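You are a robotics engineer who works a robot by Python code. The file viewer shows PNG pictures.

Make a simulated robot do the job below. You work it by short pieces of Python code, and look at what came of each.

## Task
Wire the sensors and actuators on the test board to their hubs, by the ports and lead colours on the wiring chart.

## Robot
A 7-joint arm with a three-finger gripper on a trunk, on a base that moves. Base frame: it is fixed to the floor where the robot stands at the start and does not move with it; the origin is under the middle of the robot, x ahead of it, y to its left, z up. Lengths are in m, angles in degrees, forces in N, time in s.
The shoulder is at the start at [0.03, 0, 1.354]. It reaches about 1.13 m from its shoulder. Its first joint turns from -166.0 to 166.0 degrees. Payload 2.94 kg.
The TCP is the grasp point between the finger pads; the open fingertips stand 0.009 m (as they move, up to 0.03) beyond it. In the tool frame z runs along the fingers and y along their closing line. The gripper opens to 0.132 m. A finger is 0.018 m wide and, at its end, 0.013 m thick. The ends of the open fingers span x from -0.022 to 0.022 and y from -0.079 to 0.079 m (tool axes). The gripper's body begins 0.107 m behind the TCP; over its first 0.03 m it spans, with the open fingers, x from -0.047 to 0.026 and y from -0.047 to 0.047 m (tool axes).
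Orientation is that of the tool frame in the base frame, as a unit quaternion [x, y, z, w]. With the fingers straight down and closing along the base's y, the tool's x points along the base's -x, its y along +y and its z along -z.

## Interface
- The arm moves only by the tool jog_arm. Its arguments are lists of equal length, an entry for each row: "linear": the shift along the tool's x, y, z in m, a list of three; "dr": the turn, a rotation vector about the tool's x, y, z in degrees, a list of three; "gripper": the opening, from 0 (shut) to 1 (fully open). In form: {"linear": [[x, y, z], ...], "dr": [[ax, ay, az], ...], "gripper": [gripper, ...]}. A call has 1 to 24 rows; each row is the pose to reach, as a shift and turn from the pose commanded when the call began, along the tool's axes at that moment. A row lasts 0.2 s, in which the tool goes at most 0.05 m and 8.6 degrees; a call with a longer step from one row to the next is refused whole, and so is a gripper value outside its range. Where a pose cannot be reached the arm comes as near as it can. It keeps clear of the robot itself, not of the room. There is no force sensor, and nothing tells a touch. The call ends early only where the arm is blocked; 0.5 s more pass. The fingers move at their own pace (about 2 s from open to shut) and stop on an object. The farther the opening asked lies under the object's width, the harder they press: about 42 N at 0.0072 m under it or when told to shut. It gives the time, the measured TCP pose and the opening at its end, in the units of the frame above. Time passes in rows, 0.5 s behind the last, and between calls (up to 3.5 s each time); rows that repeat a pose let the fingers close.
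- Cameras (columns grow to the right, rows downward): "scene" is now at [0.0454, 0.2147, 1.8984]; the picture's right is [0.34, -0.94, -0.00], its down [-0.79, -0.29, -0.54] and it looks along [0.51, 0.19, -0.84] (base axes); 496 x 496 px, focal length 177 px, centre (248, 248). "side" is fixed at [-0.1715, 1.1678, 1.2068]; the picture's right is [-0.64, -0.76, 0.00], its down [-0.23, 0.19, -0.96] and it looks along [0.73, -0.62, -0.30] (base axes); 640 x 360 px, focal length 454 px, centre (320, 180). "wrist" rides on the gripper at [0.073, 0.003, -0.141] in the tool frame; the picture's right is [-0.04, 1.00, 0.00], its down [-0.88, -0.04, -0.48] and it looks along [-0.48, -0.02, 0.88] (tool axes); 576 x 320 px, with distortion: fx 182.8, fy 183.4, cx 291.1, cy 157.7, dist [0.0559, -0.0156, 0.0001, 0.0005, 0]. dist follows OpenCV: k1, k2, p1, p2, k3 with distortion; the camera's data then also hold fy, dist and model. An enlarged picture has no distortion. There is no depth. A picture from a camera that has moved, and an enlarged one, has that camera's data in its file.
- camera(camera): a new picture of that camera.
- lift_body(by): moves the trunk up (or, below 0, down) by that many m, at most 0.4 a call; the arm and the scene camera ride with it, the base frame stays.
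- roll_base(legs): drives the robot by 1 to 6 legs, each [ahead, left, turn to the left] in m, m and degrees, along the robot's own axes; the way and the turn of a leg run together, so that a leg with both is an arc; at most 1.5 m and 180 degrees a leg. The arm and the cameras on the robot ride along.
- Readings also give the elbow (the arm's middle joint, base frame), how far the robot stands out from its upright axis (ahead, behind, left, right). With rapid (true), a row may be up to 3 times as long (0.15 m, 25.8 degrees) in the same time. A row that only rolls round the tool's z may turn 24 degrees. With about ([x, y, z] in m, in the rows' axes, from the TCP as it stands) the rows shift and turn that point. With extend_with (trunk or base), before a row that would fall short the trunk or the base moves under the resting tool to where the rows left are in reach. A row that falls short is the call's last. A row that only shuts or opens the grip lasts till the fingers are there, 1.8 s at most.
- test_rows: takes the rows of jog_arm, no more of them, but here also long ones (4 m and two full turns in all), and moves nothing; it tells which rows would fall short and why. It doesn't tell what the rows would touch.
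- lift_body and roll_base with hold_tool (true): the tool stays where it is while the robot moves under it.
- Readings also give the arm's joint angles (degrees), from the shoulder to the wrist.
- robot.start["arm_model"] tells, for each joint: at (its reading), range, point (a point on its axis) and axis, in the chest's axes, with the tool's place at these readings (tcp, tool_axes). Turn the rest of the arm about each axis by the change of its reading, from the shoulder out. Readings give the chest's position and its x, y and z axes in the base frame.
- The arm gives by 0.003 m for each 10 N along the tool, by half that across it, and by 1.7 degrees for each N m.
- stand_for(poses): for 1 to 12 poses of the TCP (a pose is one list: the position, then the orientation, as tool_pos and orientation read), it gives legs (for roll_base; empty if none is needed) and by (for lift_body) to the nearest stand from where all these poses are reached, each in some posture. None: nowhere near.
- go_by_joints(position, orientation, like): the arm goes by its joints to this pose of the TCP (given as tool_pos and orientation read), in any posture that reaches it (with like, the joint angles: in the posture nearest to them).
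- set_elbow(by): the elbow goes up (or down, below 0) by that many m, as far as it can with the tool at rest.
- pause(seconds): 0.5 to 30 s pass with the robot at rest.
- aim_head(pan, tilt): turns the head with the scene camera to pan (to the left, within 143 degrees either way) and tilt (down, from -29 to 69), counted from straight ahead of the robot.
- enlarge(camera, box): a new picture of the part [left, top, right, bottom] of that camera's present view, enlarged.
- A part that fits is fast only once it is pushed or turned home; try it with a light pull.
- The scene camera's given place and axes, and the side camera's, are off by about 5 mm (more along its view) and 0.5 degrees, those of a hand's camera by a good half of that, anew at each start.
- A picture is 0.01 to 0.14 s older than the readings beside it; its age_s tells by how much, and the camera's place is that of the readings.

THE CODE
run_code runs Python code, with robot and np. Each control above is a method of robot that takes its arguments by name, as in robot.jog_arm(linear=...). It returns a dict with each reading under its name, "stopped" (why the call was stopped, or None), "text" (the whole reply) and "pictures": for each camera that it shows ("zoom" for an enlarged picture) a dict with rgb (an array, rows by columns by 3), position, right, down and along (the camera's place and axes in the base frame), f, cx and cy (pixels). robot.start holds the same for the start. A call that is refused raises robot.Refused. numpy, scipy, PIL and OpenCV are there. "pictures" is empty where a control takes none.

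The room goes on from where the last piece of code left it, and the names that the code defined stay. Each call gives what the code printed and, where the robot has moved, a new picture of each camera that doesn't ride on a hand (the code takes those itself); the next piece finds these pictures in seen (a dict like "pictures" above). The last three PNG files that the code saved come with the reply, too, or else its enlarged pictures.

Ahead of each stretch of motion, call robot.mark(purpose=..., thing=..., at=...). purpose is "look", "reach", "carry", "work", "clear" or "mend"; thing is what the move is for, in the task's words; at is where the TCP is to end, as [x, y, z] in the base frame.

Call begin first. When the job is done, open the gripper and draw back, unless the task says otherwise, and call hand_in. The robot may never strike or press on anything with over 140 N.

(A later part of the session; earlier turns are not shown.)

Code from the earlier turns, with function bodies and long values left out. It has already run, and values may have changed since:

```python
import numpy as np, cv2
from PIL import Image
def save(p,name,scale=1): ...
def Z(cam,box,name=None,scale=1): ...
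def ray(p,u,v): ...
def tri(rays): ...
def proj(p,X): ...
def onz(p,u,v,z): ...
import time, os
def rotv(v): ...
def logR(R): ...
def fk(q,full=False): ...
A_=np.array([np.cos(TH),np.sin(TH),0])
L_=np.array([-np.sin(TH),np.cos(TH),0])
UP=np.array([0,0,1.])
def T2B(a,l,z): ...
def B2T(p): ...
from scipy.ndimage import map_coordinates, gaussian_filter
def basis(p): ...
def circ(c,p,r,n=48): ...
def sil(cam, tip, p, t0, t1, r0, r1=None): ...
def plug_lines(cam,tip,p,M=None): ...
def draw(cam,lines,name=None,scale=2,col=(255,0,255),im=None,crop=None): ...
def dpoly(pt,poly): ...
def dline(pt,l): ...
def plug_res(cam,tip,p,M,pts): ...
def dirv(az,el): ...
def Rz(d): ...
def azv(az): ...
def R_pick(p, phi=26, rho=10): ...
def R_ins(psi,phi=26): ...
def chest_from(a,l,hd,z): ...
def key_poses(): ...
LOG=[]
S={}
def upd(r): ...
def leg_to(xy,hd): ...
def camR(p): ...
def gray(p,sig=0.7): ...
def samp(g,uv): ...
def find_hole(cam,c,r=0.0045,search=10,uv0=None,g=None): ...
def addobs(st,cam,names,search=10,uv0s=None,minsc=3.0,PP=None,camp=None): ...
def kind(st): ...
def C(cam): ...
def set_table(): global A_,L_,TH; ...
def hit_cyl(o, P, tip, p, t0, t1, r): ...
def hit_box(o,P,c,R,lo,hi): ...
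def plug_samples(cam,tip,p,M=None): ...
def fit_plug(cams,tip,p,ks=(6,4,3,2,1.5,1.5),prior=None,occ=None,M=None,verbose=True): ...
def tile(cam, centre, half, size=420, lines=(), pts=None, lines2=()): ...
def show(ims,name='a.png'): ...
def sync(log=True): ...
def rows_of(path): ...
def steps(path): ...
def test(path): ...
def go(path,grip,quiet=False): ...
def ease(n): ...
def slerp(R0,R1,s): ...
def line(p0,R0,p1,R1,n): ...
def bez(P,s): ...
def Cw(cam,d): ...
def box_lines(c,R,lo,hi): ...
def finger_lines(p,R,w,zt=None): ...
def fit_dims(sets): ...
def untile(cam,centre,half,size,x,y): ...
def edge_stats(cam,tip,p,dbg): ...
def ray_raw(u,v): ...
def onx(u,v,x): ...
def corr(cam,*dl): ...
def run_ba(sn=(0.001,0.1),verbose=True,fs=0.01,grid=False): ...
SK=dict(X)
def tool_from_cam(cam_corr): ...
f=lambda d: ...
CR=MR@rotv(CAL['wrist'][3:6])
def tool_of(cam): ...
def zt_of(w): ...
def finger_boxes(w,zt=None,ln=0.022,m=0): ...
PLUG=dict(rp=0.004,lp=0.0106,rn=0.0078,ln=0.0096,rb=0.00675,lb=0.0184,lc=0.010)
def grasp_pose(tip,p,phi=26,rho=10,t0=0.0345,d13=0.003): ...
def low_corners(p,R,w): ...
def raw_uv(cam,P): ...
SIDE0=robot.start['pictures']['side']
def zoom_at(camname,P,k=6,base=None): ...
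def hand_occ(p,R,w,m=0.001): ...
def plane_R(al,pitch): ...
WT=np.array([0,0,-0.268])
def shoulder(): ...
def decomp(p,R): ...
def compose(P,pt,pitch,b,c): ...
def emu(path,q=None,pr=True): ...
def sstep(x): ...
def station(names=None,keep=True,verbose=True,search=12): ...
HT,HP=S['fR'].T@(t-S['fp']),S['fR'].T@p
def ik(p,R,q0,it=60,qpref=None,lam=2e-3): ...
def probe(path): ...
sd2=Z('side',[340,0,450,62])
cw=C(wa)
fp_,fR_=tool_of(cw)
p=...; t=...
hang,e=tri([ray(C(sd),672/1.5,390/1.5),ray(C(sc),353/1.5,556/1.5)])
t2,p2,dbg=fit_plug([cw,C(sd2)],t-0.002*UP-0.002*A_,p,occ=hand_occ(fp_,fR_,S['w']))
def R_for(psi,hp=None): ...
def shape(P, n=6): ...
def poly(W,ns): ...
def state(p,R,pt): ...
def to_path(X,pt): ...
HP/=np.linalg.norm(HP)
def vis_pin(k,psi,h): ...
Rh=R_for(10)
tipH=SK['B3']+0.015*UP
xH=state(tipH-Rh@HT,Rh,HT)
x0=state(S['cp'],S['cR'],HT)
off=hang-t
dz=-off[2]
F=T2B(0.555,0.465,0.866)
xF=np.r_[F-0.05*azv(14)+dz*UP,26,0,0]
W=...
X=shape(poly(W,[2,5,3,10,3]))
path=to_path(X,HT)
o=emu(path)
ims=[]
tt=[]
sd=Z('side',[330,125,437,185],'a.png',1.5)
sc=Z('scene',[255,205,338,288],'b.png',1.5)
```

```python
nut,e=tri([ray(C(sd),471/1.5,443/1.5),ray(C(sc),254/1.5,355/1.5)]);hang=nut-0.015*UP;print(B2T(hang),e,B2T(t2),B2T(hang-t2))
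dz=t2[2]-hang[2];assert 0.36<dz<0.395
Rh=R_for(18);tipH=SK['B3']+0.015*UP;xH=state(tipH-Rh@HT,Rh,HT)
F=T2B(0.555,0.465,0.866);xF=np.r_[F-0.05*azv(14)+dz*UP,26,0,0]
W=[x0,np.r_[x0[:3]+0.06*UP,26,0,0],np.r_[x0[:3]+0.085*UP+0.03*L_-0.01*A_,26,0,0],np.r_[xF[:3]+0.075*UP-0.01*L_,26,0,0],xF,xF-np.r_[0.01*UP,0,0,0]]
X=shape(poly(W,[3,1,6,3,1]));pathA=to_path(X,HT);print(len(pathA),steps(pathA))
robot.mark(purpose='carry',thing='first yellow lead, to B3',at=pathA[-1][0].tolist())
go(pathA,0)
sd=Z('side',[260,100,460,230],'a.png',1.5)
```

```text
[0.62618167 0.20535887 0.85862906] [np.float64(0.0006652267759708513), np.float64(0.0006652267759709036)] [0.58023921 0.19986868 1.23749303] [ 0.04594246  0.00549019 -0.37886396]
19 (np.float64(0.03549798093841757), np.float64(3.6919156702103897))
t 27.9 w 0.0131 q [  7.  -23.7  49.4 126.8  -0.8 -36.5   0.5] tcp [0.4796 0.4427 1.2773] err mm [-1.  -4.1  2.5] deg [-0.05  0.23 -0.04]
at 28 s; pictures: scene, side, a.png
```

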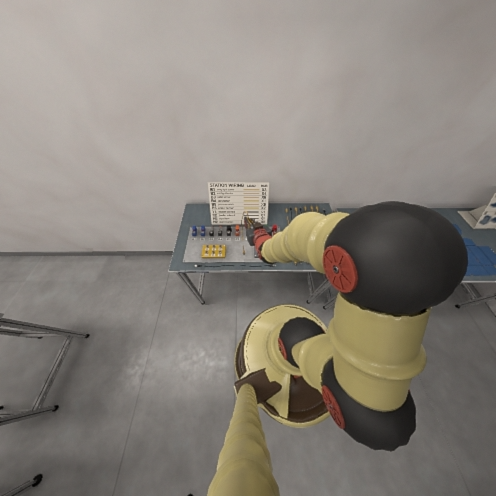

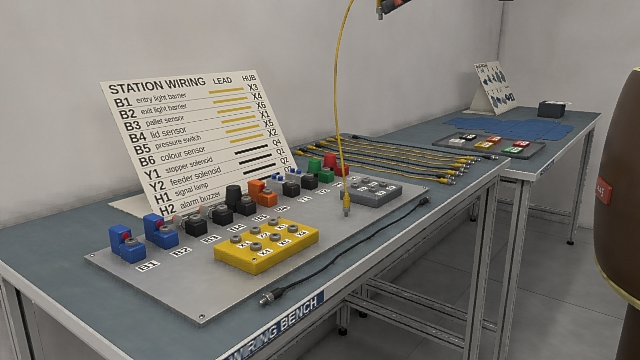

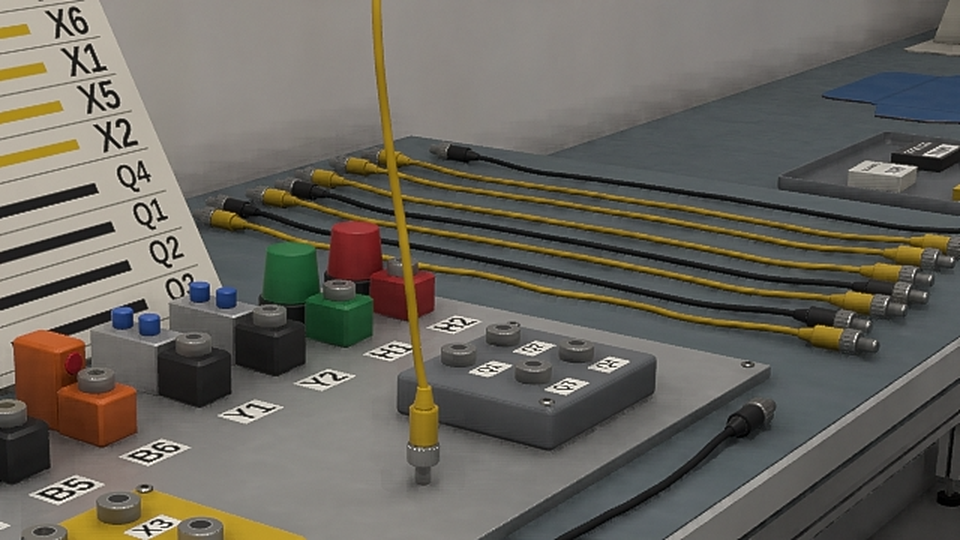

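```python
x0=state(S['cp'],S['cR'],HT)
def arc_to(x0,xH,n,k1=0.62,drop=0.06):
    d=xH[:3]-x0[:3];c1=x0[:3]+np.r_[d[:2]*k1,-drop];c2=np.r_[xH[:2],xH[2]+0.42*(x0[2]-xH[2])]
    return np.array([np.r_[bez([x0[:3],c1,c2,xH[:3]],s_),x0[3:]+(xH[3:]-x0[3:])*sstep(s_/0.9)] for s_ in ease(n)])
path=to_path(arc_to(x0,xH,20),HT);print(steps(path));o=emu(path)
robot.mark(purpose='carry',thing='first yellow lead, to B3',at=path[-1][0].tolist())
go(path,0)
d=station()
wa=zoom_at('wrist',SK['B3']+0.02*UP,4);save(wa,'a.png',2)
sa=zoom_at('side',SK['B3']+0.02*UP,6);save(sa,'b.png',2)
save(S['wpic'],'c.png',1.5)
```

```text
(np.float64(0.037817358061185316), np.float64(1.0862604437498784))
max dq [2. 5. 1. 5. 3. 0. 1.] min [-12. -10.  32.  73.  -0. -47.  -5.] max [  7.  56.  38. 133.  20. -42.   0.] end [-12.  56.  32.  73.  20. -47.  -5.   0.] err 0.0
t 32.5 w 0.0131 q [-11.6  46.7  49.4  62.3  20.3 -44.6  -5.7] tcp [0.6924 0.7026 0.9557] err mm [-0.7 -1.6  0.6] deg [0.06 0.04 0.24]
station B2 B1 [ 1.4 -2.3 -1.5] [0.02 0.02 0.03] max 0.08
at 32 s; pictures: scene, side, a.png, b.png, c.png
```

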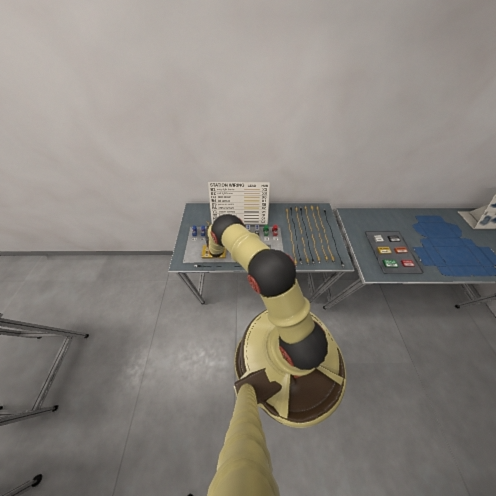

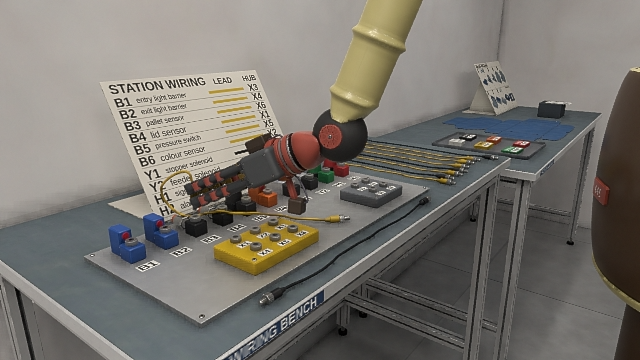

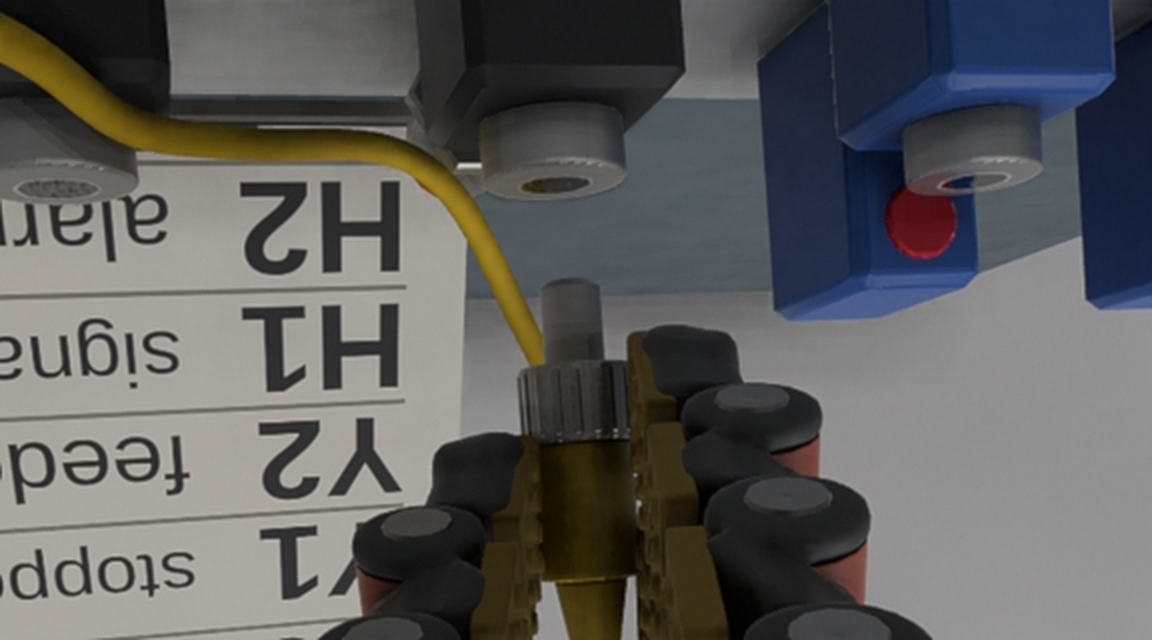

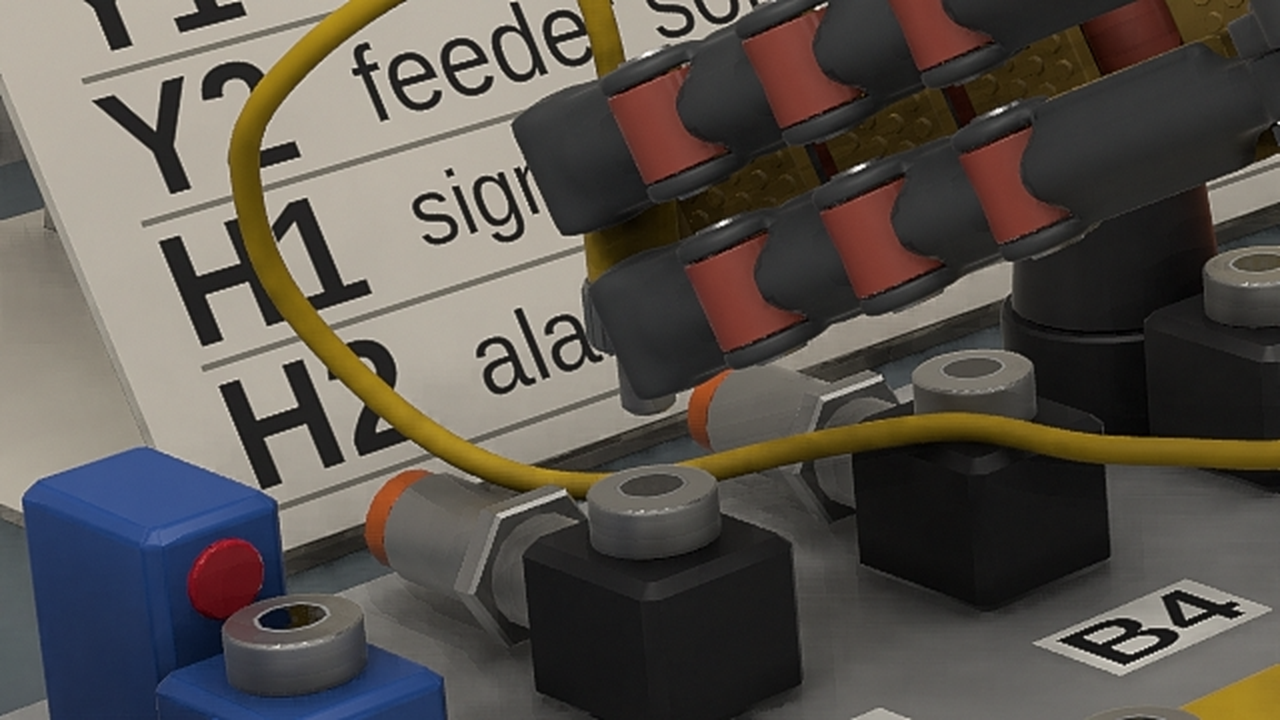

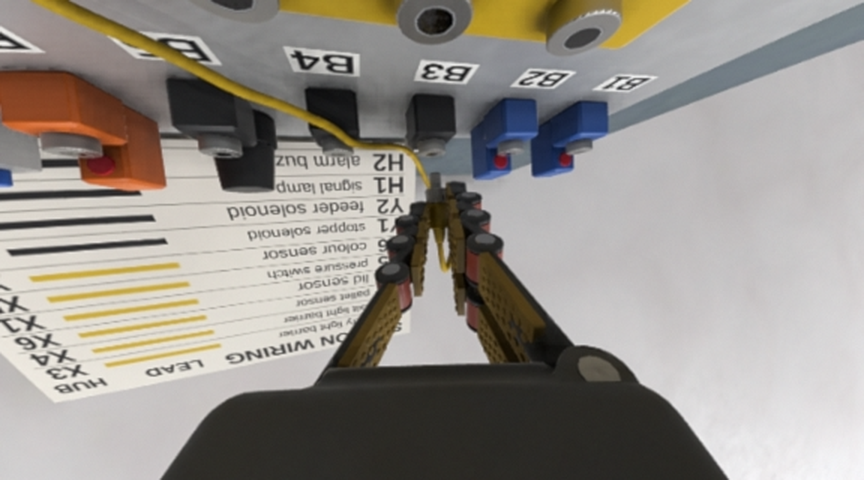

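```python
RS=0.0094
def sock_samples(cam,c):
    o=np.array(cam['position']);v=o-c;v/=np.linalg.norm(v);vp=v-v[2]*UP;vp/=np.linalg.norm(vp);w=np.cross(UP,vp);Ps=[];Ts=[];Gs=[]
    for l in sil(cam,c,UP,0.0015,0.007,RS):
        s_=np.linspace(0,1,8)[:,None];Ps.append(l[0]*(1-s_)+l[1]*s_);Ts.append(np.tile(UP,(8,1)));Gs+=[0]*8
    an=np.radians(np.linspace(-75,75,14))[:,None];rad=-vp*np.cos(an)+w*np.sin(an);tg=np.cross(UP,rad);nn=np.cross(tg,v);nn/=np.linalg.norm(nn,axis=1)[:,None];nn*=np.sign(nn[:,2:3]);ch=0.001
    Ps.append(c+(RS-ch)*rad-ch*UP+ch*nn);Ts.append(tg);Gs+=[1]*14
    an=np.radians(np.linspace(0,360,21)[:-1])[:,None];rad=vp*np.cos(an)+w*np.sin(an);Ps.append(c+0.00445*rad);Ts.append(np.cross(UP,rad));Gs+=[2]*20
    return np.vstack(Ps),np.vstack(Ts),np.array(Gs)
def colimg(c): return gaussian_filter(np.sqrt(np.asarray(c['rgb']).astype(np.float32))*16,(0.7,0.7,0))
def gmag(im,Pp,n): return np.sqrt(sum((samp(im[...,ch],Pp+0.6*n)-samp(im[...,ch],Pp-0.6*n))**2 for ch in range(3)))
def find_sock(cam,c,search=14,occ=None):
    im=colimg(cam);P,T,G=sock_samples(cam,c)
    if occ is not None: v=~occ(np.array(cam['position']),P);P,T,G=P[v],T[v],G[v]
    if len(P)<15: return None
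    uv=proj(cam,P);t=proj(cam,P+1e-4*T)-uv;t/=np.linalg.norm(t,axis=1)[:,None];n=np.c_[t[:,1],-t[:,0]]
    gx=np.arange(-search,search+.1,0.5);O=np.stack(np.meshgrid(gx,gx),-1);sc=np.sqrt(np.minimum(gmag(im,uv+O[...,None,:],n),50)).mean(-1);o=O[np.unravel_index(sc.argmax(),sc.shape)]
    for k in(2,1.5,1.5):
        ds=np.arange(-k,k+.01,.1);gr=gmag(im,(uv+o)[:,None]+n[:,None]*ds[None,:,None],n[:,None]);pk=np.zeros_like(gr);pk[:,1:-1]=np.where((gr[:,1:-1]>=gr[:,:-2])&(gr[:,1:-1]>=gr[:,2:]),gr[:,1:-1],0)
        j=pk.argmax(1);w=np.clip((pk.max(1)-2)/10,0,1);dd=ds[j];ww=w.copy();tg=uv+o+n*dd[:,None]
        for it in range(5):
            sol=np.linalg.lstsq(n*ww[:,None],dd*ww,rcond=None)[0];res=dd-n@sol;ww=w/np.sqrt(1+(res/0.6)**2)
        o=o+sol
    good=float(((w>.3)&(np.abs(res)<1.0)).mean())
    return proj(cam,c)+o,good,np.c_[tg,w]
def sock_lines(c): return [circ(c,UP,0.00445),circ(c-0.001*UP,UP,RS),circ(c-0.008*UP,UP,RS)]
def shifted(cam,c,uv): o=uv-proj(cam,c);c2=dict(cam);c2['cx']=cam['cx']+o[0];c2['cy']=cam['cy']+o[1];return c2
def align(k,zw=None,zs=None,name='a.png',size=520,half=0.028,use_side=True,sd_t=0.0006):
    # where the held plug is against socket k
    global HT,HP
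    c=SK[k];cb=C(S['wpic']);p,R=tool_of(cb);mid=(p+R@HT+c)/2+0.006*UP
    zw=zw or zoom_at('wrist',mid,5);zs=zs or zoom_at('side',mid,6)
    occ=hand_occ(p,R,S['w'],0.001);cw=C(zw);r=find_sock(cw,c,18,occ)
    # move the wrist camera sideways so that the socket is where it is seen
    dist=(c-cw['position'])@cw['along'];o=(r[0]-proj(cw,c))*dist/cw['f'];dd=np.r_[-o,0,0,0,0];cw=corr(cw,dd);p,R=tool_of(cw)
    cs=C(zs);t=p+R@HT;pp=R@HP
    # plug in the hand, from the wrist camera
    occ=hand_occ(p,R,S['w'],0.0007)
    t,pp,dbw=fit_plug([cw],t,pp,occ=occ,ks=(5,3,2,1.5,1.5),prior=lambda t,q:np.r_[(R.T@(t-p)-HT)/0.001,(R.T@q-HP)/0.02],verbose=False)
    ht,hp=R.T@(t-p),R.T@pp;print('in hand',(ht*1e3).round(1),hp.round(3),'shift',((ht-HT)*1e3).round(1),'sock ok',round(r[1],2),'cam shift',(dd[:2]*1e3).round(1))
    vd=(t-cw['position']);vd/=np.linalg.norm(vd);dbs=None
    if use_side:
        # slide hand and plug along the wrist camera's ray till the side camera agrees
        im=colimg(cs);ss=np.arange(-0.006,0.00601,0.0001);sc=[]
        for s_ in ss:
            P,T,G=plug_samples(cs,t+s_*vd,pp);v=~hand_occ(p+s_*vd,R,S['w'],-0.0003)(cs['position'],P)&(G!=3)&(G!=7)&(G!=6);P,T=P[v],T[v]
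            if len(P)<4: sc.append(0);continue
            uv=proj(cs,P);tt=proj(cs,P+1e-4*T/np.linalg.norm(T,axis=1)[:,None])-uv;tt/=np.linalg.norm(tt,axis=1)[:,None];sc.append(np.sqrt(np.minimum(gmag(im,uv,np.c_[tt[:,1],-tt[:,0]]),40)).mean())
        sc=gaussian_filter(np.array(sc),1);j=int(np.argmax(sc*np.exp(-0.5*(ss/0.008)**2)));print('side: slide %.1f mm, score %.2f (median %.2f), n %d'%(ss[j]*1e3,sc[j],np.median(sc),len(P)))
        # the socket stays where the wrist camera sees it
        vs=c-cw['position'];vs/=np.linalg.norm(vs);mv=ss[j]*vs/(vs@vd);t=t+mv;p=p+mv;cw=dict(cw);cw['position']=cw['position']+mv
    S['fp'],S['fR']=p,R;S['ht'],S['hp']=ht,hp;S['tip'],S['pp']=t,pp
    print('tip - socket (a,l,z) mm',(B2T(t-c)*1e3).round(2),'lean deg',np.degrees(B2T(pp)[:2]).round(1),'hand - cmd',(B2T(p-S['cp'])*1e3).round(1))
    ctr=(t+c)/2+0.006*UP
    a=tile(cw,ctr,half,size,lines=plug_lines(cw,t,pp),lines2=sock_lines(c))[::-1,::-1];b=tile(cs,ctr,half,size,lines=plug_lines(cs,t,pp)[:4]+plug_lines(cs,t,pp)[8:9],lines2=sock_lines(c)[:2])
    show([a,b],name);return t,pp
t,pp=align('B3',size=640)
```

```text
in hand [24.2 -1.4 42.3] [ 0.902 -0.038  0.431] shift [-0.2 -0.3  0.9] sock ok 0.8 cam shift [ 1.3 -2.9]
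side: slide -3.0 mm, score 4.47 (median 2.33), n 29
tip - socket (a,l,z) mm [-1.31  0.54 13.69] lean deg [ 0.2 -0.1] hand - cmd [-2.2  0.4 -1. ]
at 32 s; pictures: a.png
```

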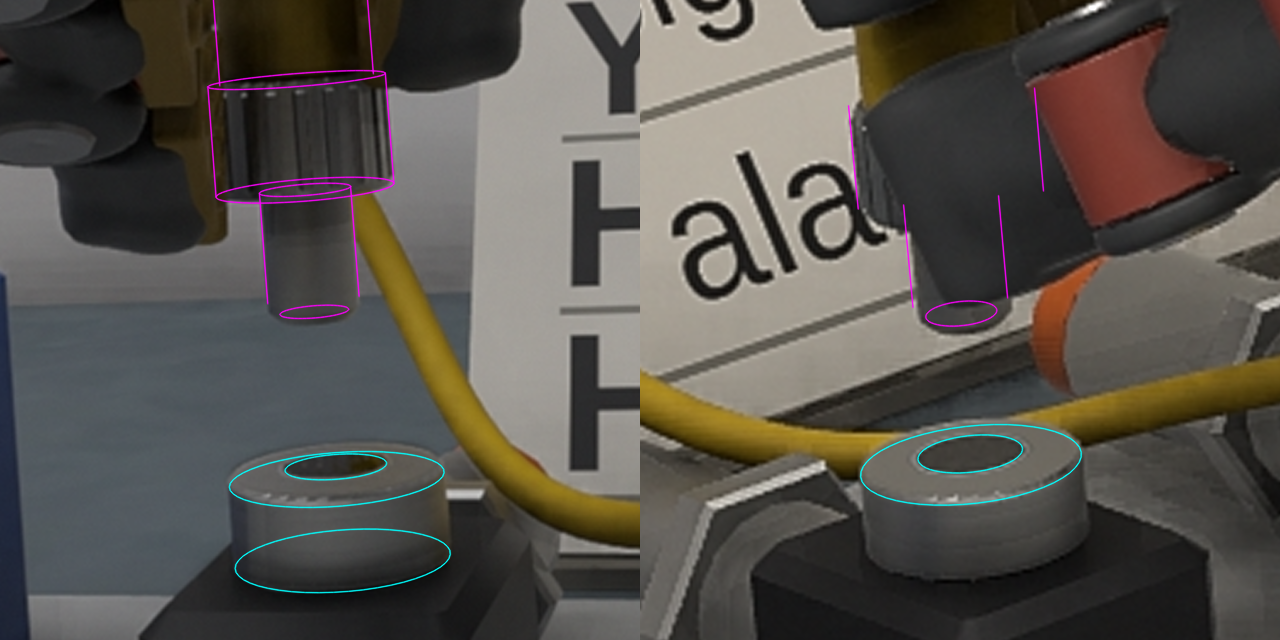

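```python
HT=S['ht'].copy();HP=S['hp'].copy()
def rel(dv,n,grip=0,pre=None,hold=0,quiet=False):
    # shift by dv (base axes); the sideways part comes first
    dv=np.asarray(dv,float);h=np.r_[dv[:2],0];v=np.r_[0,0,dv[2]]
    path=[(S['cp']+h*min(1,s_*(pre or 1))+v*s_,S['cR']) for s_ in ease(n)];path+=[path[-1]]*hold
    return go(path,grip,quiet)
robot.mark(purpose='carry',thing='first yellow lead, to B3',at=(S['cp']-0.012*UP).tolist())
rel(T2B(0.00166,-0.00043,-0.0117),4,pre=1.5)
def align(k,zw=None,zs=None,name='a.png',size=520,half=0.028,use_side=True,slide0=0.0):
    c=SK[k];cb=C(S['wpic']);p,R=tool_of(cb);mid=(p+R@HT+c)/2+0.006*UP
    zw=zw or zoom_at('wrist',mid,5);zs=zs or zoom_at('side',mid,6);S['zw'],S['zs']=zw,zs
    cw=C(zw);ho=hand_occ(p,R,S['w'],0.001);t=p+R@HT;pp=R@HP
    def occ(o,P): return ho(o,P)|hit_cyl(o,P,t,pp,-0.0005,0.0106,0.005)|hit_cyl(o,P,t,pp,0.0096,0.04,0.0085)
    for it in range(2):
        r=find_sock(cw,c,20 if it==0 else 2,occ)
        dist=(c-cw['position'])@cw['along'];o=(r[0]-proj(cw,c))*dist/cw['f'];cw=corr(cw,np.r_[-o,0,0,0,0]);p,R=tool_of(cw);ho=hand_occ(p,R,S['w'],0.001);t=p+R@HT;pp=R@HP
    cs=C(zs)
    t,pp,dbw=fit_plug([cw],t,pp,occ=hand_occ(p,R,S['w'],0.0007),ks=(5,3,2,1.5,1.5),prior=lambda t,q:np.r_[(R.T@(t-p)-HT)/0.001,(R.T@q-HP)/0.02],verbose=False)
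    ht,hp=R.T@(t-p),R.T@pp;print('in hand',(ht*1e3).round(1),hp.round(3),'shift',((ht-HT)*1e3).round(1),'sock ok',round(r[1],2))
    vs=c-cw['position'];vs/=np.linalg.norm(vs);sl=slide0;dzs=0
    if use_side:
        im=colimg(cs);ss=np.arange(-0.006,0.00601,0.0001);zz=np.arange(-0.0006,0.00061,0.0002);sc=np.zeros((len(ss),len(zz)))
        P,T,G=plug_samples(cs,t,pp);v=~hand_occ(p,R,S['w'],-0.0005)(cs['position'],P)&(G!=3)&(G!=7)&(G!=6);P,T,G=P[v],T[v],G[v]
        if len(P)>=4:
            uv=proj(cs,P);tt=proj(cs,P+1e-4*T/np.linalg.norm(T,axis=1)[:,None])-uv;tt/=np.linalg.norm(tt,axis=1)[:,None];n=np.c_[tt[:,1],-tt[:,0]]
            for j,z_ in enumerate(zz): sc[:,j]=np.sqrt(np.minimum(gmag(im,proj(cs,P+ss[:,None,None]*vs+z_*UP),n),40)).mean(-1)
            sc=gaussian_filter(sc,(1,0.3));i,j=np.unravel_index(np.argmax(sc*np.exp(-0.5*((ss-slide0)/0.008)**2)[:,None]),sc.shape);sl=ss[i];dzs=zz[j]
            print('side: slide %.1f mm dz %.1f score %.2f (median %.2f), n %d'%(sl*1e3,dzs*1e3,sc[i,j],np.median(sc),len(P)))
        else: print('side: hidden')
    mv=sl*vs;t=t+mv;p=p+mv;cw=dict(cw);cw['position']=cw['position']+mv
    S['fp'],S['fR']=p,R;S['ht'],S['hp']=ht,hp;S['tip'],S['pp']=t,pp;S['cw']=cw
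    print('tip - socket (a,l,z) mm',(B2T(t-c)*1e3).round(2),'lean deg',np.degrees(B2T(pp)[:2]).round(1),'hand - cmd',(B2T(p-S['cp'])*1e3).round(1))
    ctr=(t+c)/2+0.006*UP;pl=plug_lines(cs,t+dzs*UP,pp)
    a=tile(cw,ctr,half,size,lines=plug_lines(cw,t,pp),lines2=sock_lines(c))[::-1,::-1];b=tile(cs,ctr,half,size,lines=pl[:4]+pl[8:9],lines2=sock_lines(c)[:2])
    show([a,b],name);return t,pp
t,pp=align('B3',size=640,half=0.022)
```

```text
t 33.5 w 0.0131 q [-11.4  48.2  49.3  61.2  20.  -44.9  -5.5] tcp [0.6943 0.7004 0.9448] err mm [-0.5 -3.4  1.4] deg [ 0.09 -0.04  0.04]
in hand [23.7 -1.4 43.4] [ 0.896 -0.036  0.443] shift [-0.4  0.   1. ] sock ok 0.92
side: slide -4.2 mm dz -0.6 score 4.99 (median 2.81), n 37
tip - socket (a,l,z) mm [ 0.39 -1.09  2.96] lean deg [1.  0.3] hand - cmd [-3.3 -1.  -0.1]
at 34 s; pictures: scene, side, a.png
```

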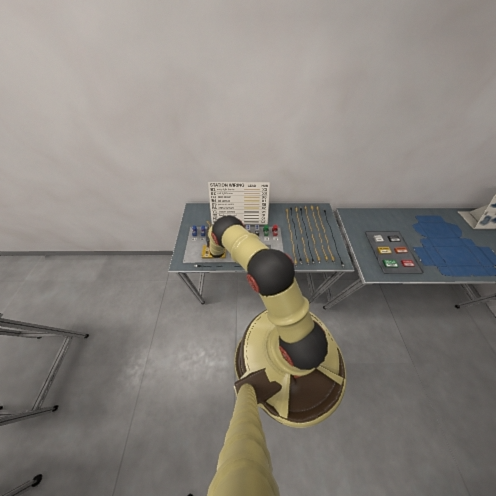

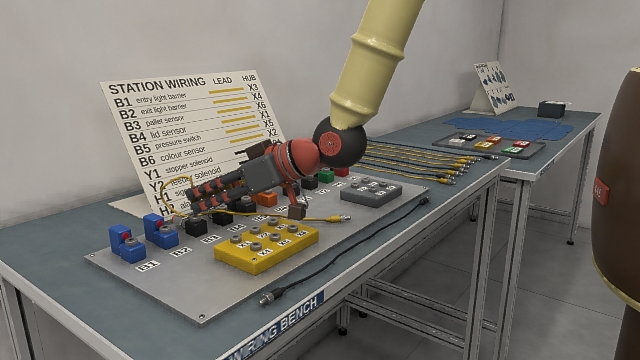

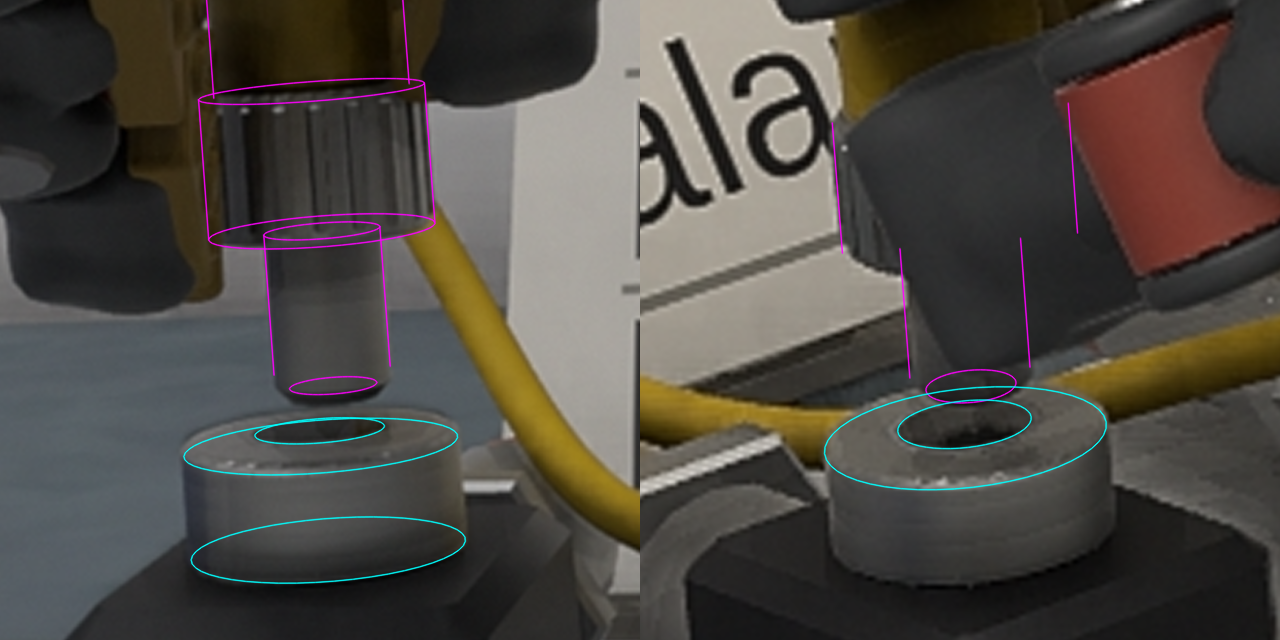

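```python
PLUG['lp']=0.011;HT=HT+0.0004*HP
robot.mark(purpose='carry',thing='first yellow lead, to B3',at=(S['cp']-0.001*UP).tolist())
rel(T2B(-0.0004,0.0011,-0.0012),2)
t,pp=align('B3',size=640,half=0.022,slide0=-0.003)
```

```text
t 34.2 w 0.0131 q [-11.6  48.5  49.2  61.   20.3 -44.8  -5.6] tcp [0.693  0.7028 0.9436] err mm [-1.3 -2.1  1.4] deg [0.03 0.03 0.11]
in hand [23.8 -1.3 43.1] [ 0.898 -0.035  0.439] shift [-0.7  0.1  0.6] sock ok 0.91
side: slide -3.5 mm dz -0.6 score 4.82 (median 2.44), n 36
tip - socket (a,l,z) mm [-0.43  1.14  1.29] lean deg [0.7 0.2] hand - cmd [-3.4  0.1 -0.6]
at 34 s; pictures: scene, side, a.png
```

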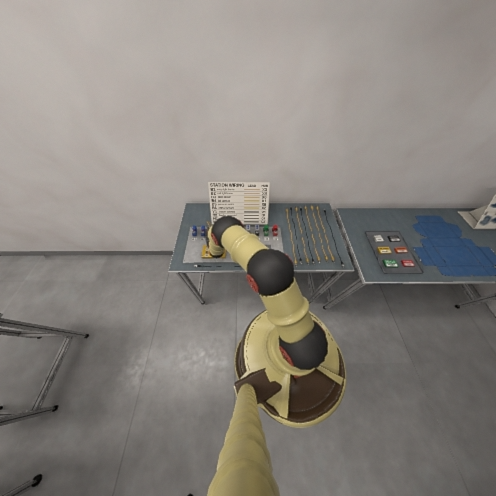

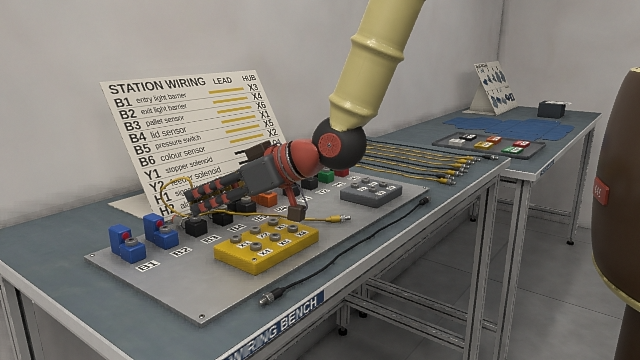

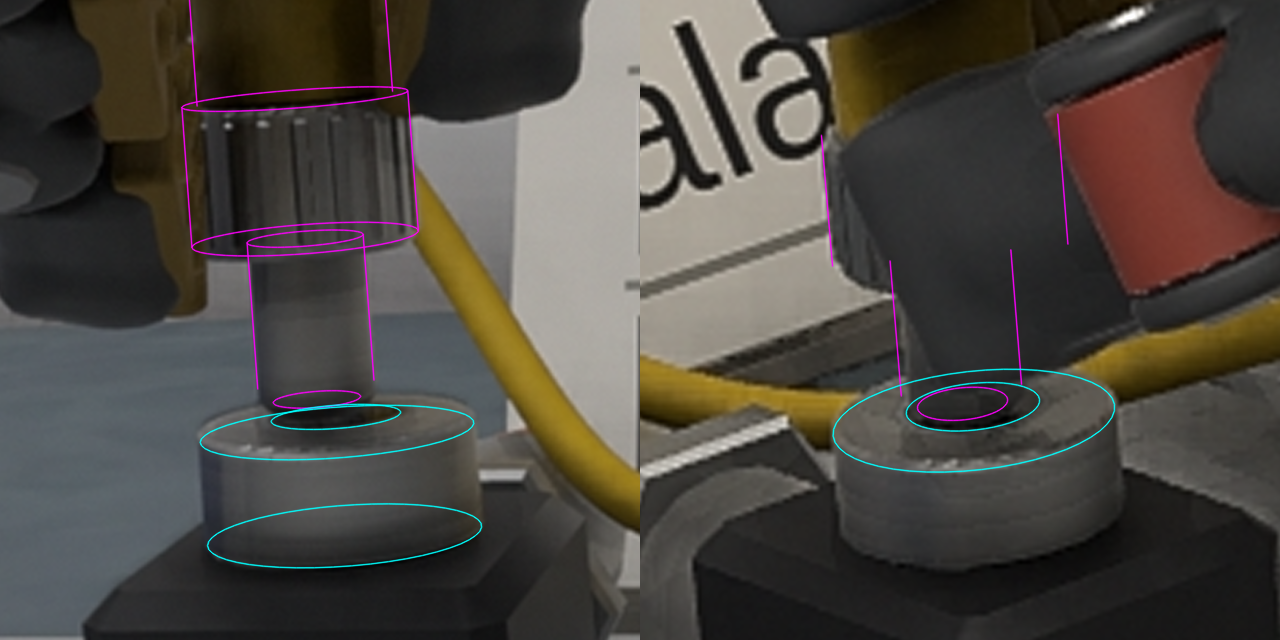

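```python
upd(robot.pause(seconds=1.0));sync();print(B2T(S['tp']),S['q'])
t,pp=align('B3',size=480,half=0.022,slide0=-0.003)
```

```text
[0.69300852 0.70278062 0.94393694] [-11.6  48.5  49.2  61.   20.2 -44.8  -5.6]
in hand [23.8 -1.4 43.1] [ 0.899 -0.036  0.435] shift [-0.8  0.   0.6] sock ok 0.85
side: slide -3.6 mm dz -0.2 score 4.65 (median 2.41), n 37
tip - socket (a,l,z) mm [-0.5   1.09  1.51] lean deg [0.5 0.1] hand - cmd [-3.5  0.1 -0.4]
at 35 s; pictures: scene, side, a.png
```

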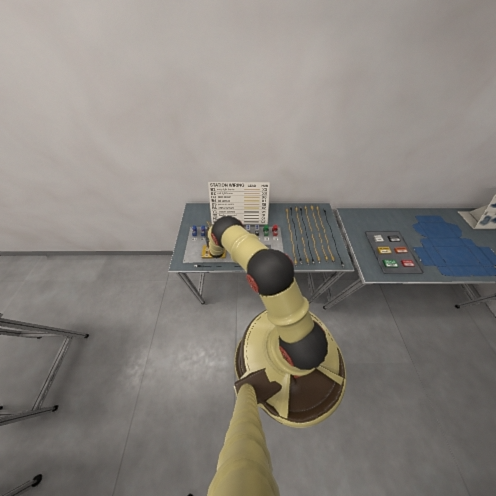

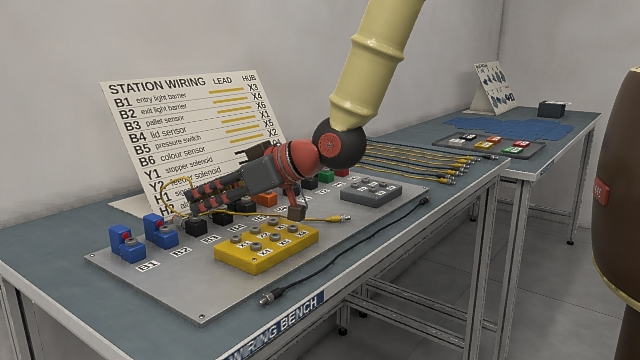

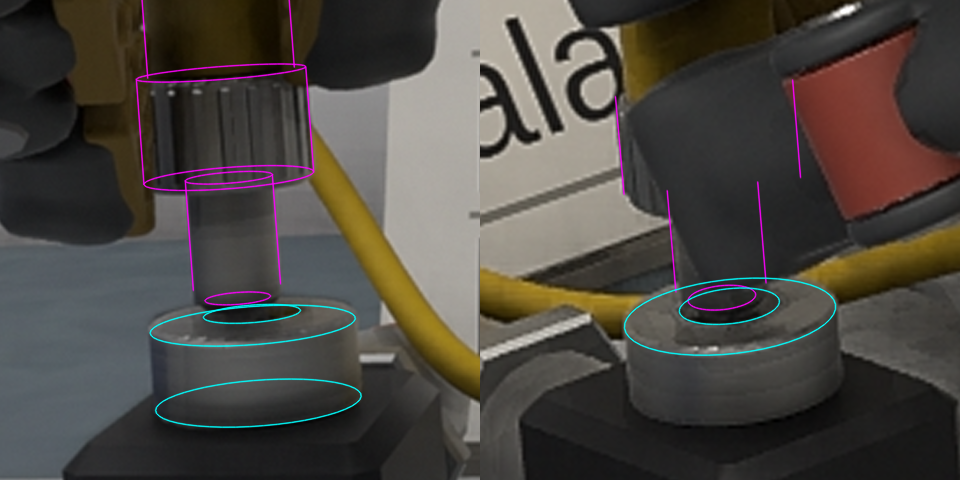

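```python
robot.mark(purpose='work',thing='plug into B3',at=(S['cp']-0.007*UP).tolist())
path=[(S['cp']+T2B(0.0002,-0.00055,z),S['cR']) for z in(-0.0005,-0.002,-0.004,-0.006,-0.007)]
go(path,0)
t,pp=align('B3',size=560,half=0.022,slide0=-0.003)
```

```text
t 36.4 w 0.0131 q [-11.4  49.3  49.2  60.4  19.8 -45.3  -5.3] tcp [0.6938 0.703  0.94  ] err mm [-0.7 -1.3  4.8] deg [ 0.25 -0.36  0.23]
in hand [24.  -1.3 42.7] [ 0.902 -0.034  0.431] shift [-0.5  0.1  0.2] sock ok 0.83
side: slide -3.6 mm dz -0.6 score 5.04 (median 2.53), n 34
tip - socket (a,l,z) mm [ 0.37  0.22 -2.22] lean deg [0.6 0.3] hand - cmd [-2.6 -0.3  2.7]
at 36 s; pictures: scene, side, a.png
```

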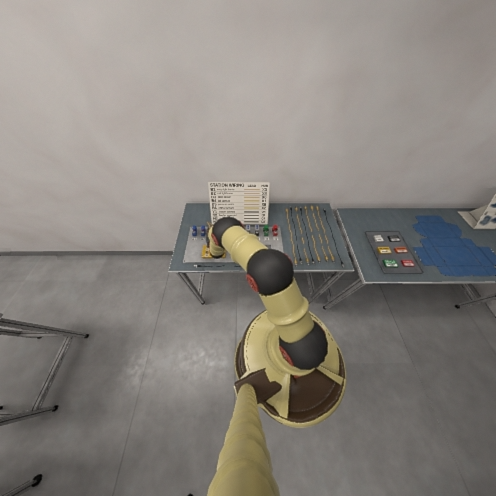

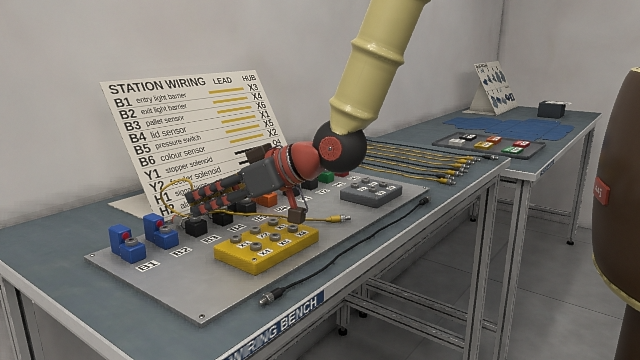

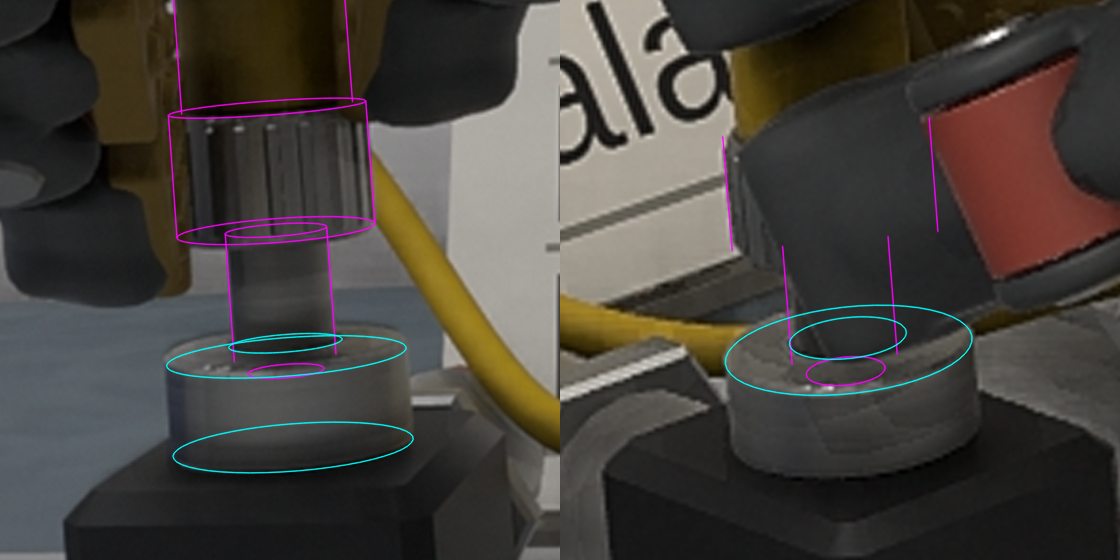

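```python
robot.mark(purpose='work',thing='plug into B3',at=(S['cp']-0.009*UP).tolist())
rel(-0.009*UP,4)
t,pp=align('B3',size=560,half=0.022,slide0=-0.003)
sd=Z('side',[240,170,347,240],'b.png',1.5)
```

```text
t 37.5 w 0.0127 q [-11.4  50.6  48.8  59.3  19.9 -45.6  -5.4] tcp [0.6972 0.7029 0.9352] err mm [ 2.7 -1.4  9. ] deg [ 0.34 -0.74  0.08]
in hand [24.2 -1.2 42.6] [ 0.901 -0.026  0.432] shift [-0.3  0.2  0.1] sock ok 0.78
side: slide -5.9 mm dz -0.4 score 3.42 (median 2.10), n 34
tip - socket (a,l,z) mm [ 1.41  0.62 -6.12] lean deg [0.9 0.9] hand - cmd [-1.7  0.   7.8]
at 38 s; pictures: scene, side, a.png, b.png
```

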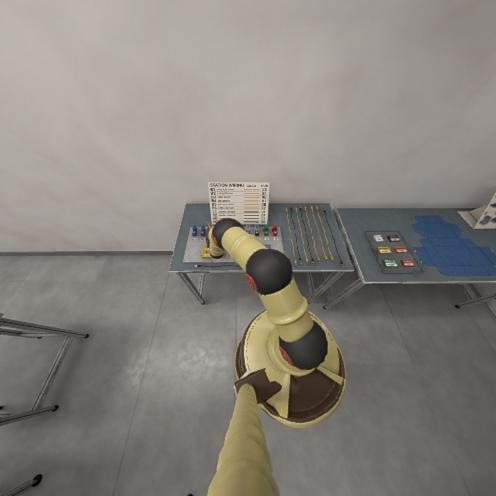

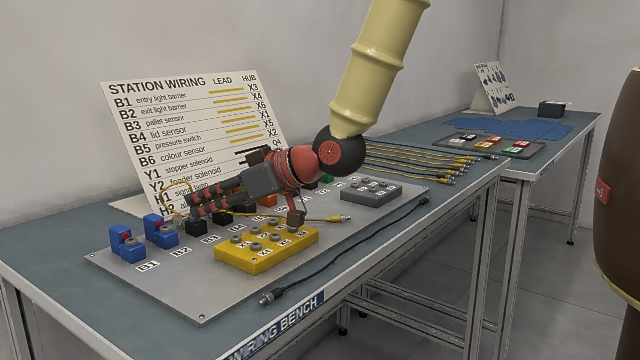

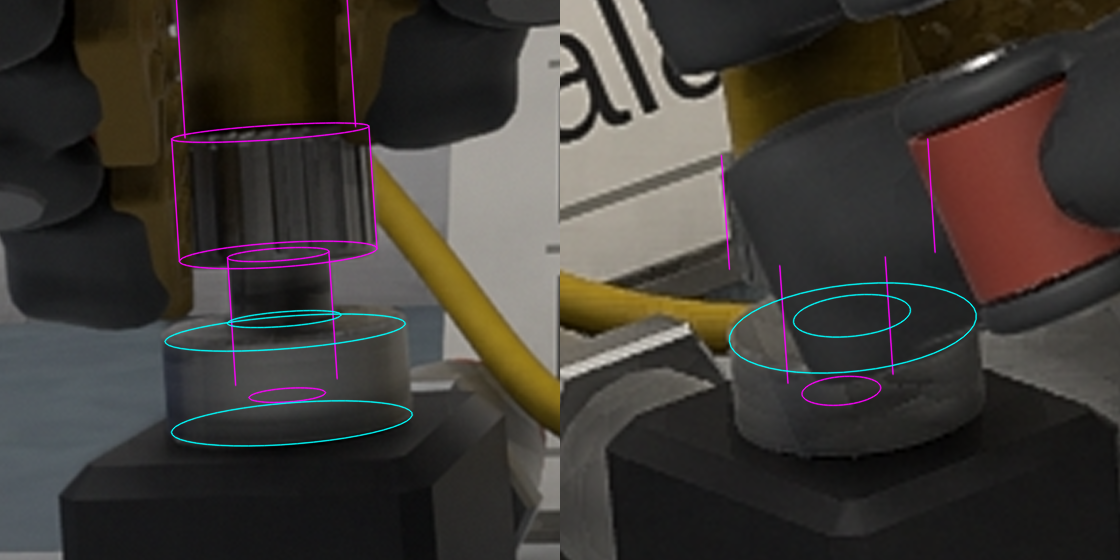

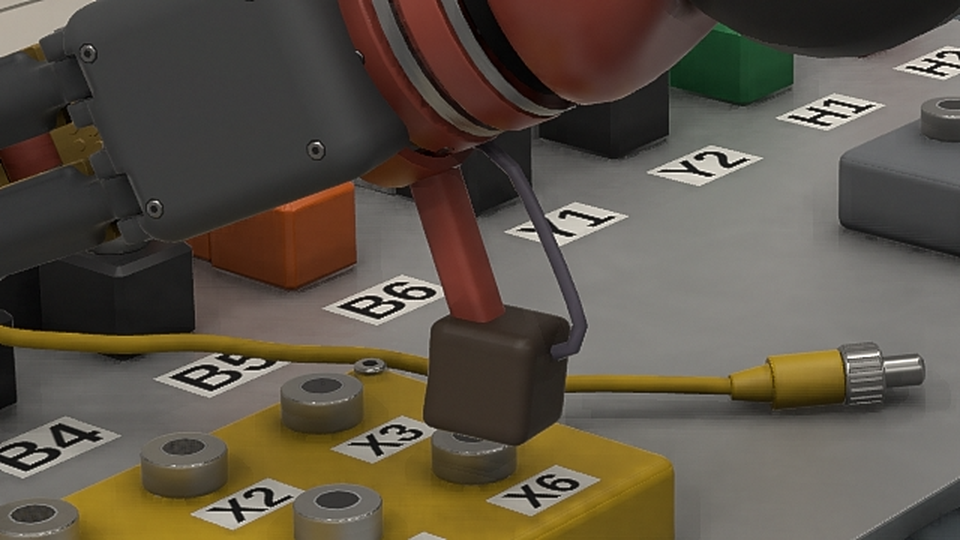

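```python
print('cam',B2T(S['cw']['position']).round(4),'X6',B2T(SK['X6']).round(4))
for L in LOG[-5:]:
    p,R=fk(L['q']);p=S['Rc']@p+S['c'];print(L['t'],L['q'],'fk-cmd',(B2T(p-L['cp'])*1e3).round(1),'cam-cmd',(B2T(L['tp']-L['cp'])*1e3).round(1),'read-cmd',(B2T(L['p']-L['cp'])*1e3).round(1))
print(S['r']['text'])
cs=C(sd);p,R=S['fp'],S['fR'];Rc_=R@CR
draw(cs,box_lines(S['cw']['position'],Rc_,[-.014,-.012,-.024],[.014,.012,0])+[circ(SK['X6'],UP,RS)],'a.png',1.5)
```

```text
cam [0.5313 0.6584 0.9253] X6 [0.5527 0.6374 0.8984]
32.5 [-11.6  46.7  49.4  62.3  20.3 -44.6  -5.7] fk-cmd [-6.5 -1.9  5.5] cam-cmd [-0.7 -1.6  0.6] read-cmd [-0.3 -0.4  1.5]
33.5 [-11.4  48.2  49.3  61.2  20.  -44.9  -5.5] fk-cmd [-6.6 -3.1  6.8] cam-cmd [-0.5 -3.4  1.4] read-cmd [-1.4 -1.8  0.4]
34.2 [-11.6  48.5  49.2  61.   20.3 -44.8  -5.6] fk-cmd [-7.1 -2.4  5.8] cam-cmd [-1.3 -2.1  1.4] read-cmd [-0.8  0.3 -0.4]
36.4 [-11.4  49.3  49.2  60.4  19.8 -45.3  -5.3] fk-cmd [-5.8 -3.1  8.3] cam-cmd [-0.7 -1.3  4.8] read-cmd [-0.3 -0.4  3.6]
37.5 [-11.4  50.6  48.8  59.3  19.9 -45.6  -5.4] fk-cmd [-2.  -1.4 12.7] cam-cmd [ 2.7 -1.4  9. ] read-cmd [ 1.4 -0.7  7.7]
clock: 37.5
tool_pos: [0.5308, 0.8353, 0.9339]
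orientation: [-0.203, 0.816, 0.151, 0.521]
width: 0.0127
joint angles: [-11.4, 50.6, 48.8, 59.3, 19.9, -45.6, -5.4]
elbow: [0.1859, 0.576, 1.4191]
joints allow a turn about the tool's z of: [180.0, -160.0]
trunk travel left (down, up): [-0.418, 0.122]
robot x, y, heading: [-0.1091, 0.2861, 34.3]
stands out: [0.877, 0.288, 0.277, 0.27]
chest position: [-0.1065, 0.2859, 1.3522]
chest axes: [[0.8264, 0.5631, -0.0037], [-0.5631, 0.8264, -0.0018], [0.0021, 0.0035, 1.0]]
head pan, tilt: [-21.9, 56.9]
at 38 s; pictures: a.png
```

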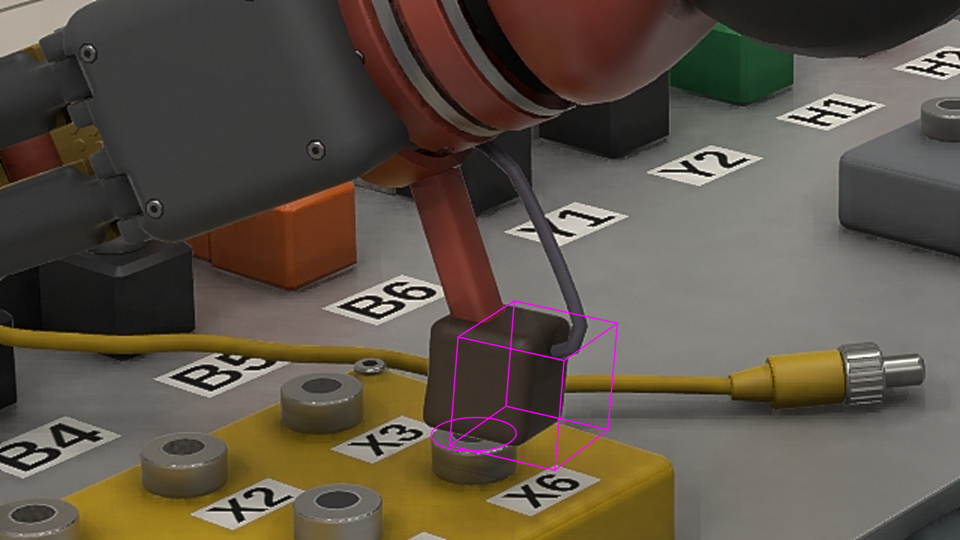

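```python
def armdir():
    W=S['cp']+S['cR']@WT-shoulder();W[2]=0;return W/np.linalg.norm(W)
robot.mark(purpose='work',thing='plug into B3',at=(S['cp']-0.009*UP).tolist())
rel(-0.009*UP-0.0035*armdir(),4,pre=1.5)
t,pp=align('B3',size=560,half=0.022,slide0=-0.003)
```

```text
t 38.5 w 0.0127 q [-11.5  51.6  49.   58.6  19.6 -46.9  -5. ] tcp [0.6955 0.7031 0.9309] err mm [ 3.8  0.7 13.7] deg [ 0.83 -1.66  0.1 ]
in hand [24.1 -1.2 41.8] [ 0.905 -0.03   0.424] shift [-0.5  0.2 -0.7] sock ok 0.68
side: slide -6.0 mm dz 0.2 score 2.85 (median 1.99), n 30
tip - socket (a,l,z) mm [ -0.95   2.81 -10.48] lean deg [1.4 1. ] hand - cmd [-1.   4.  11.4]
at 39 s; pictures: scene, side, a.png
```

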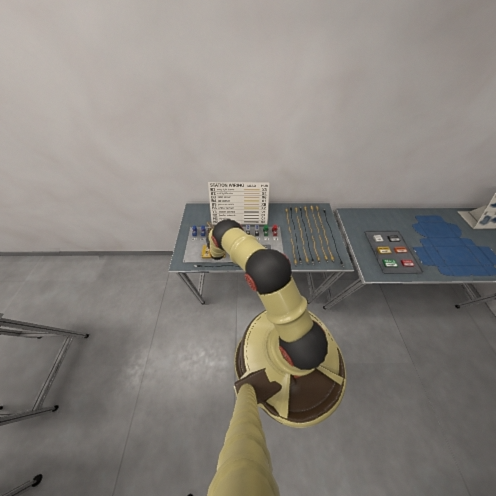

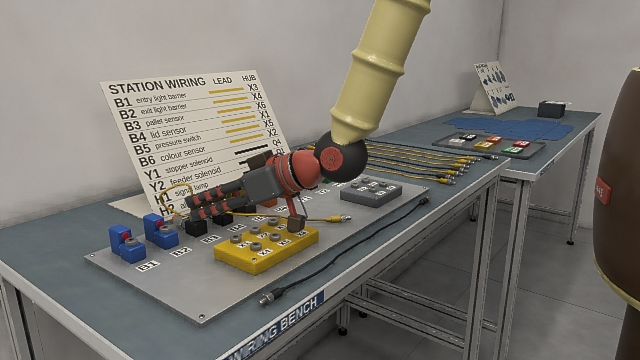

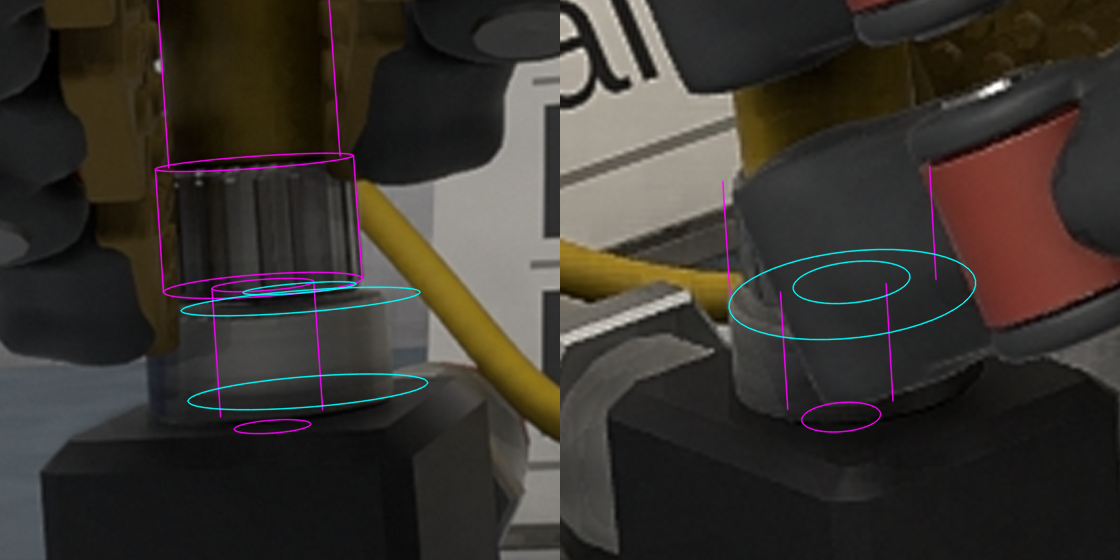

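```python
def bright(im,g=0.6): return (255*(im/255.)**g).astype(np.uint8)
zw=zoom_at('wrist',SK['B3'],6)
show([bright(tile(C(zw),SK['B3']+0.002*UP,0.018,700)[::-1,::-1])],'a.png')
```

```text
at 39 s; pictures: a.png
```

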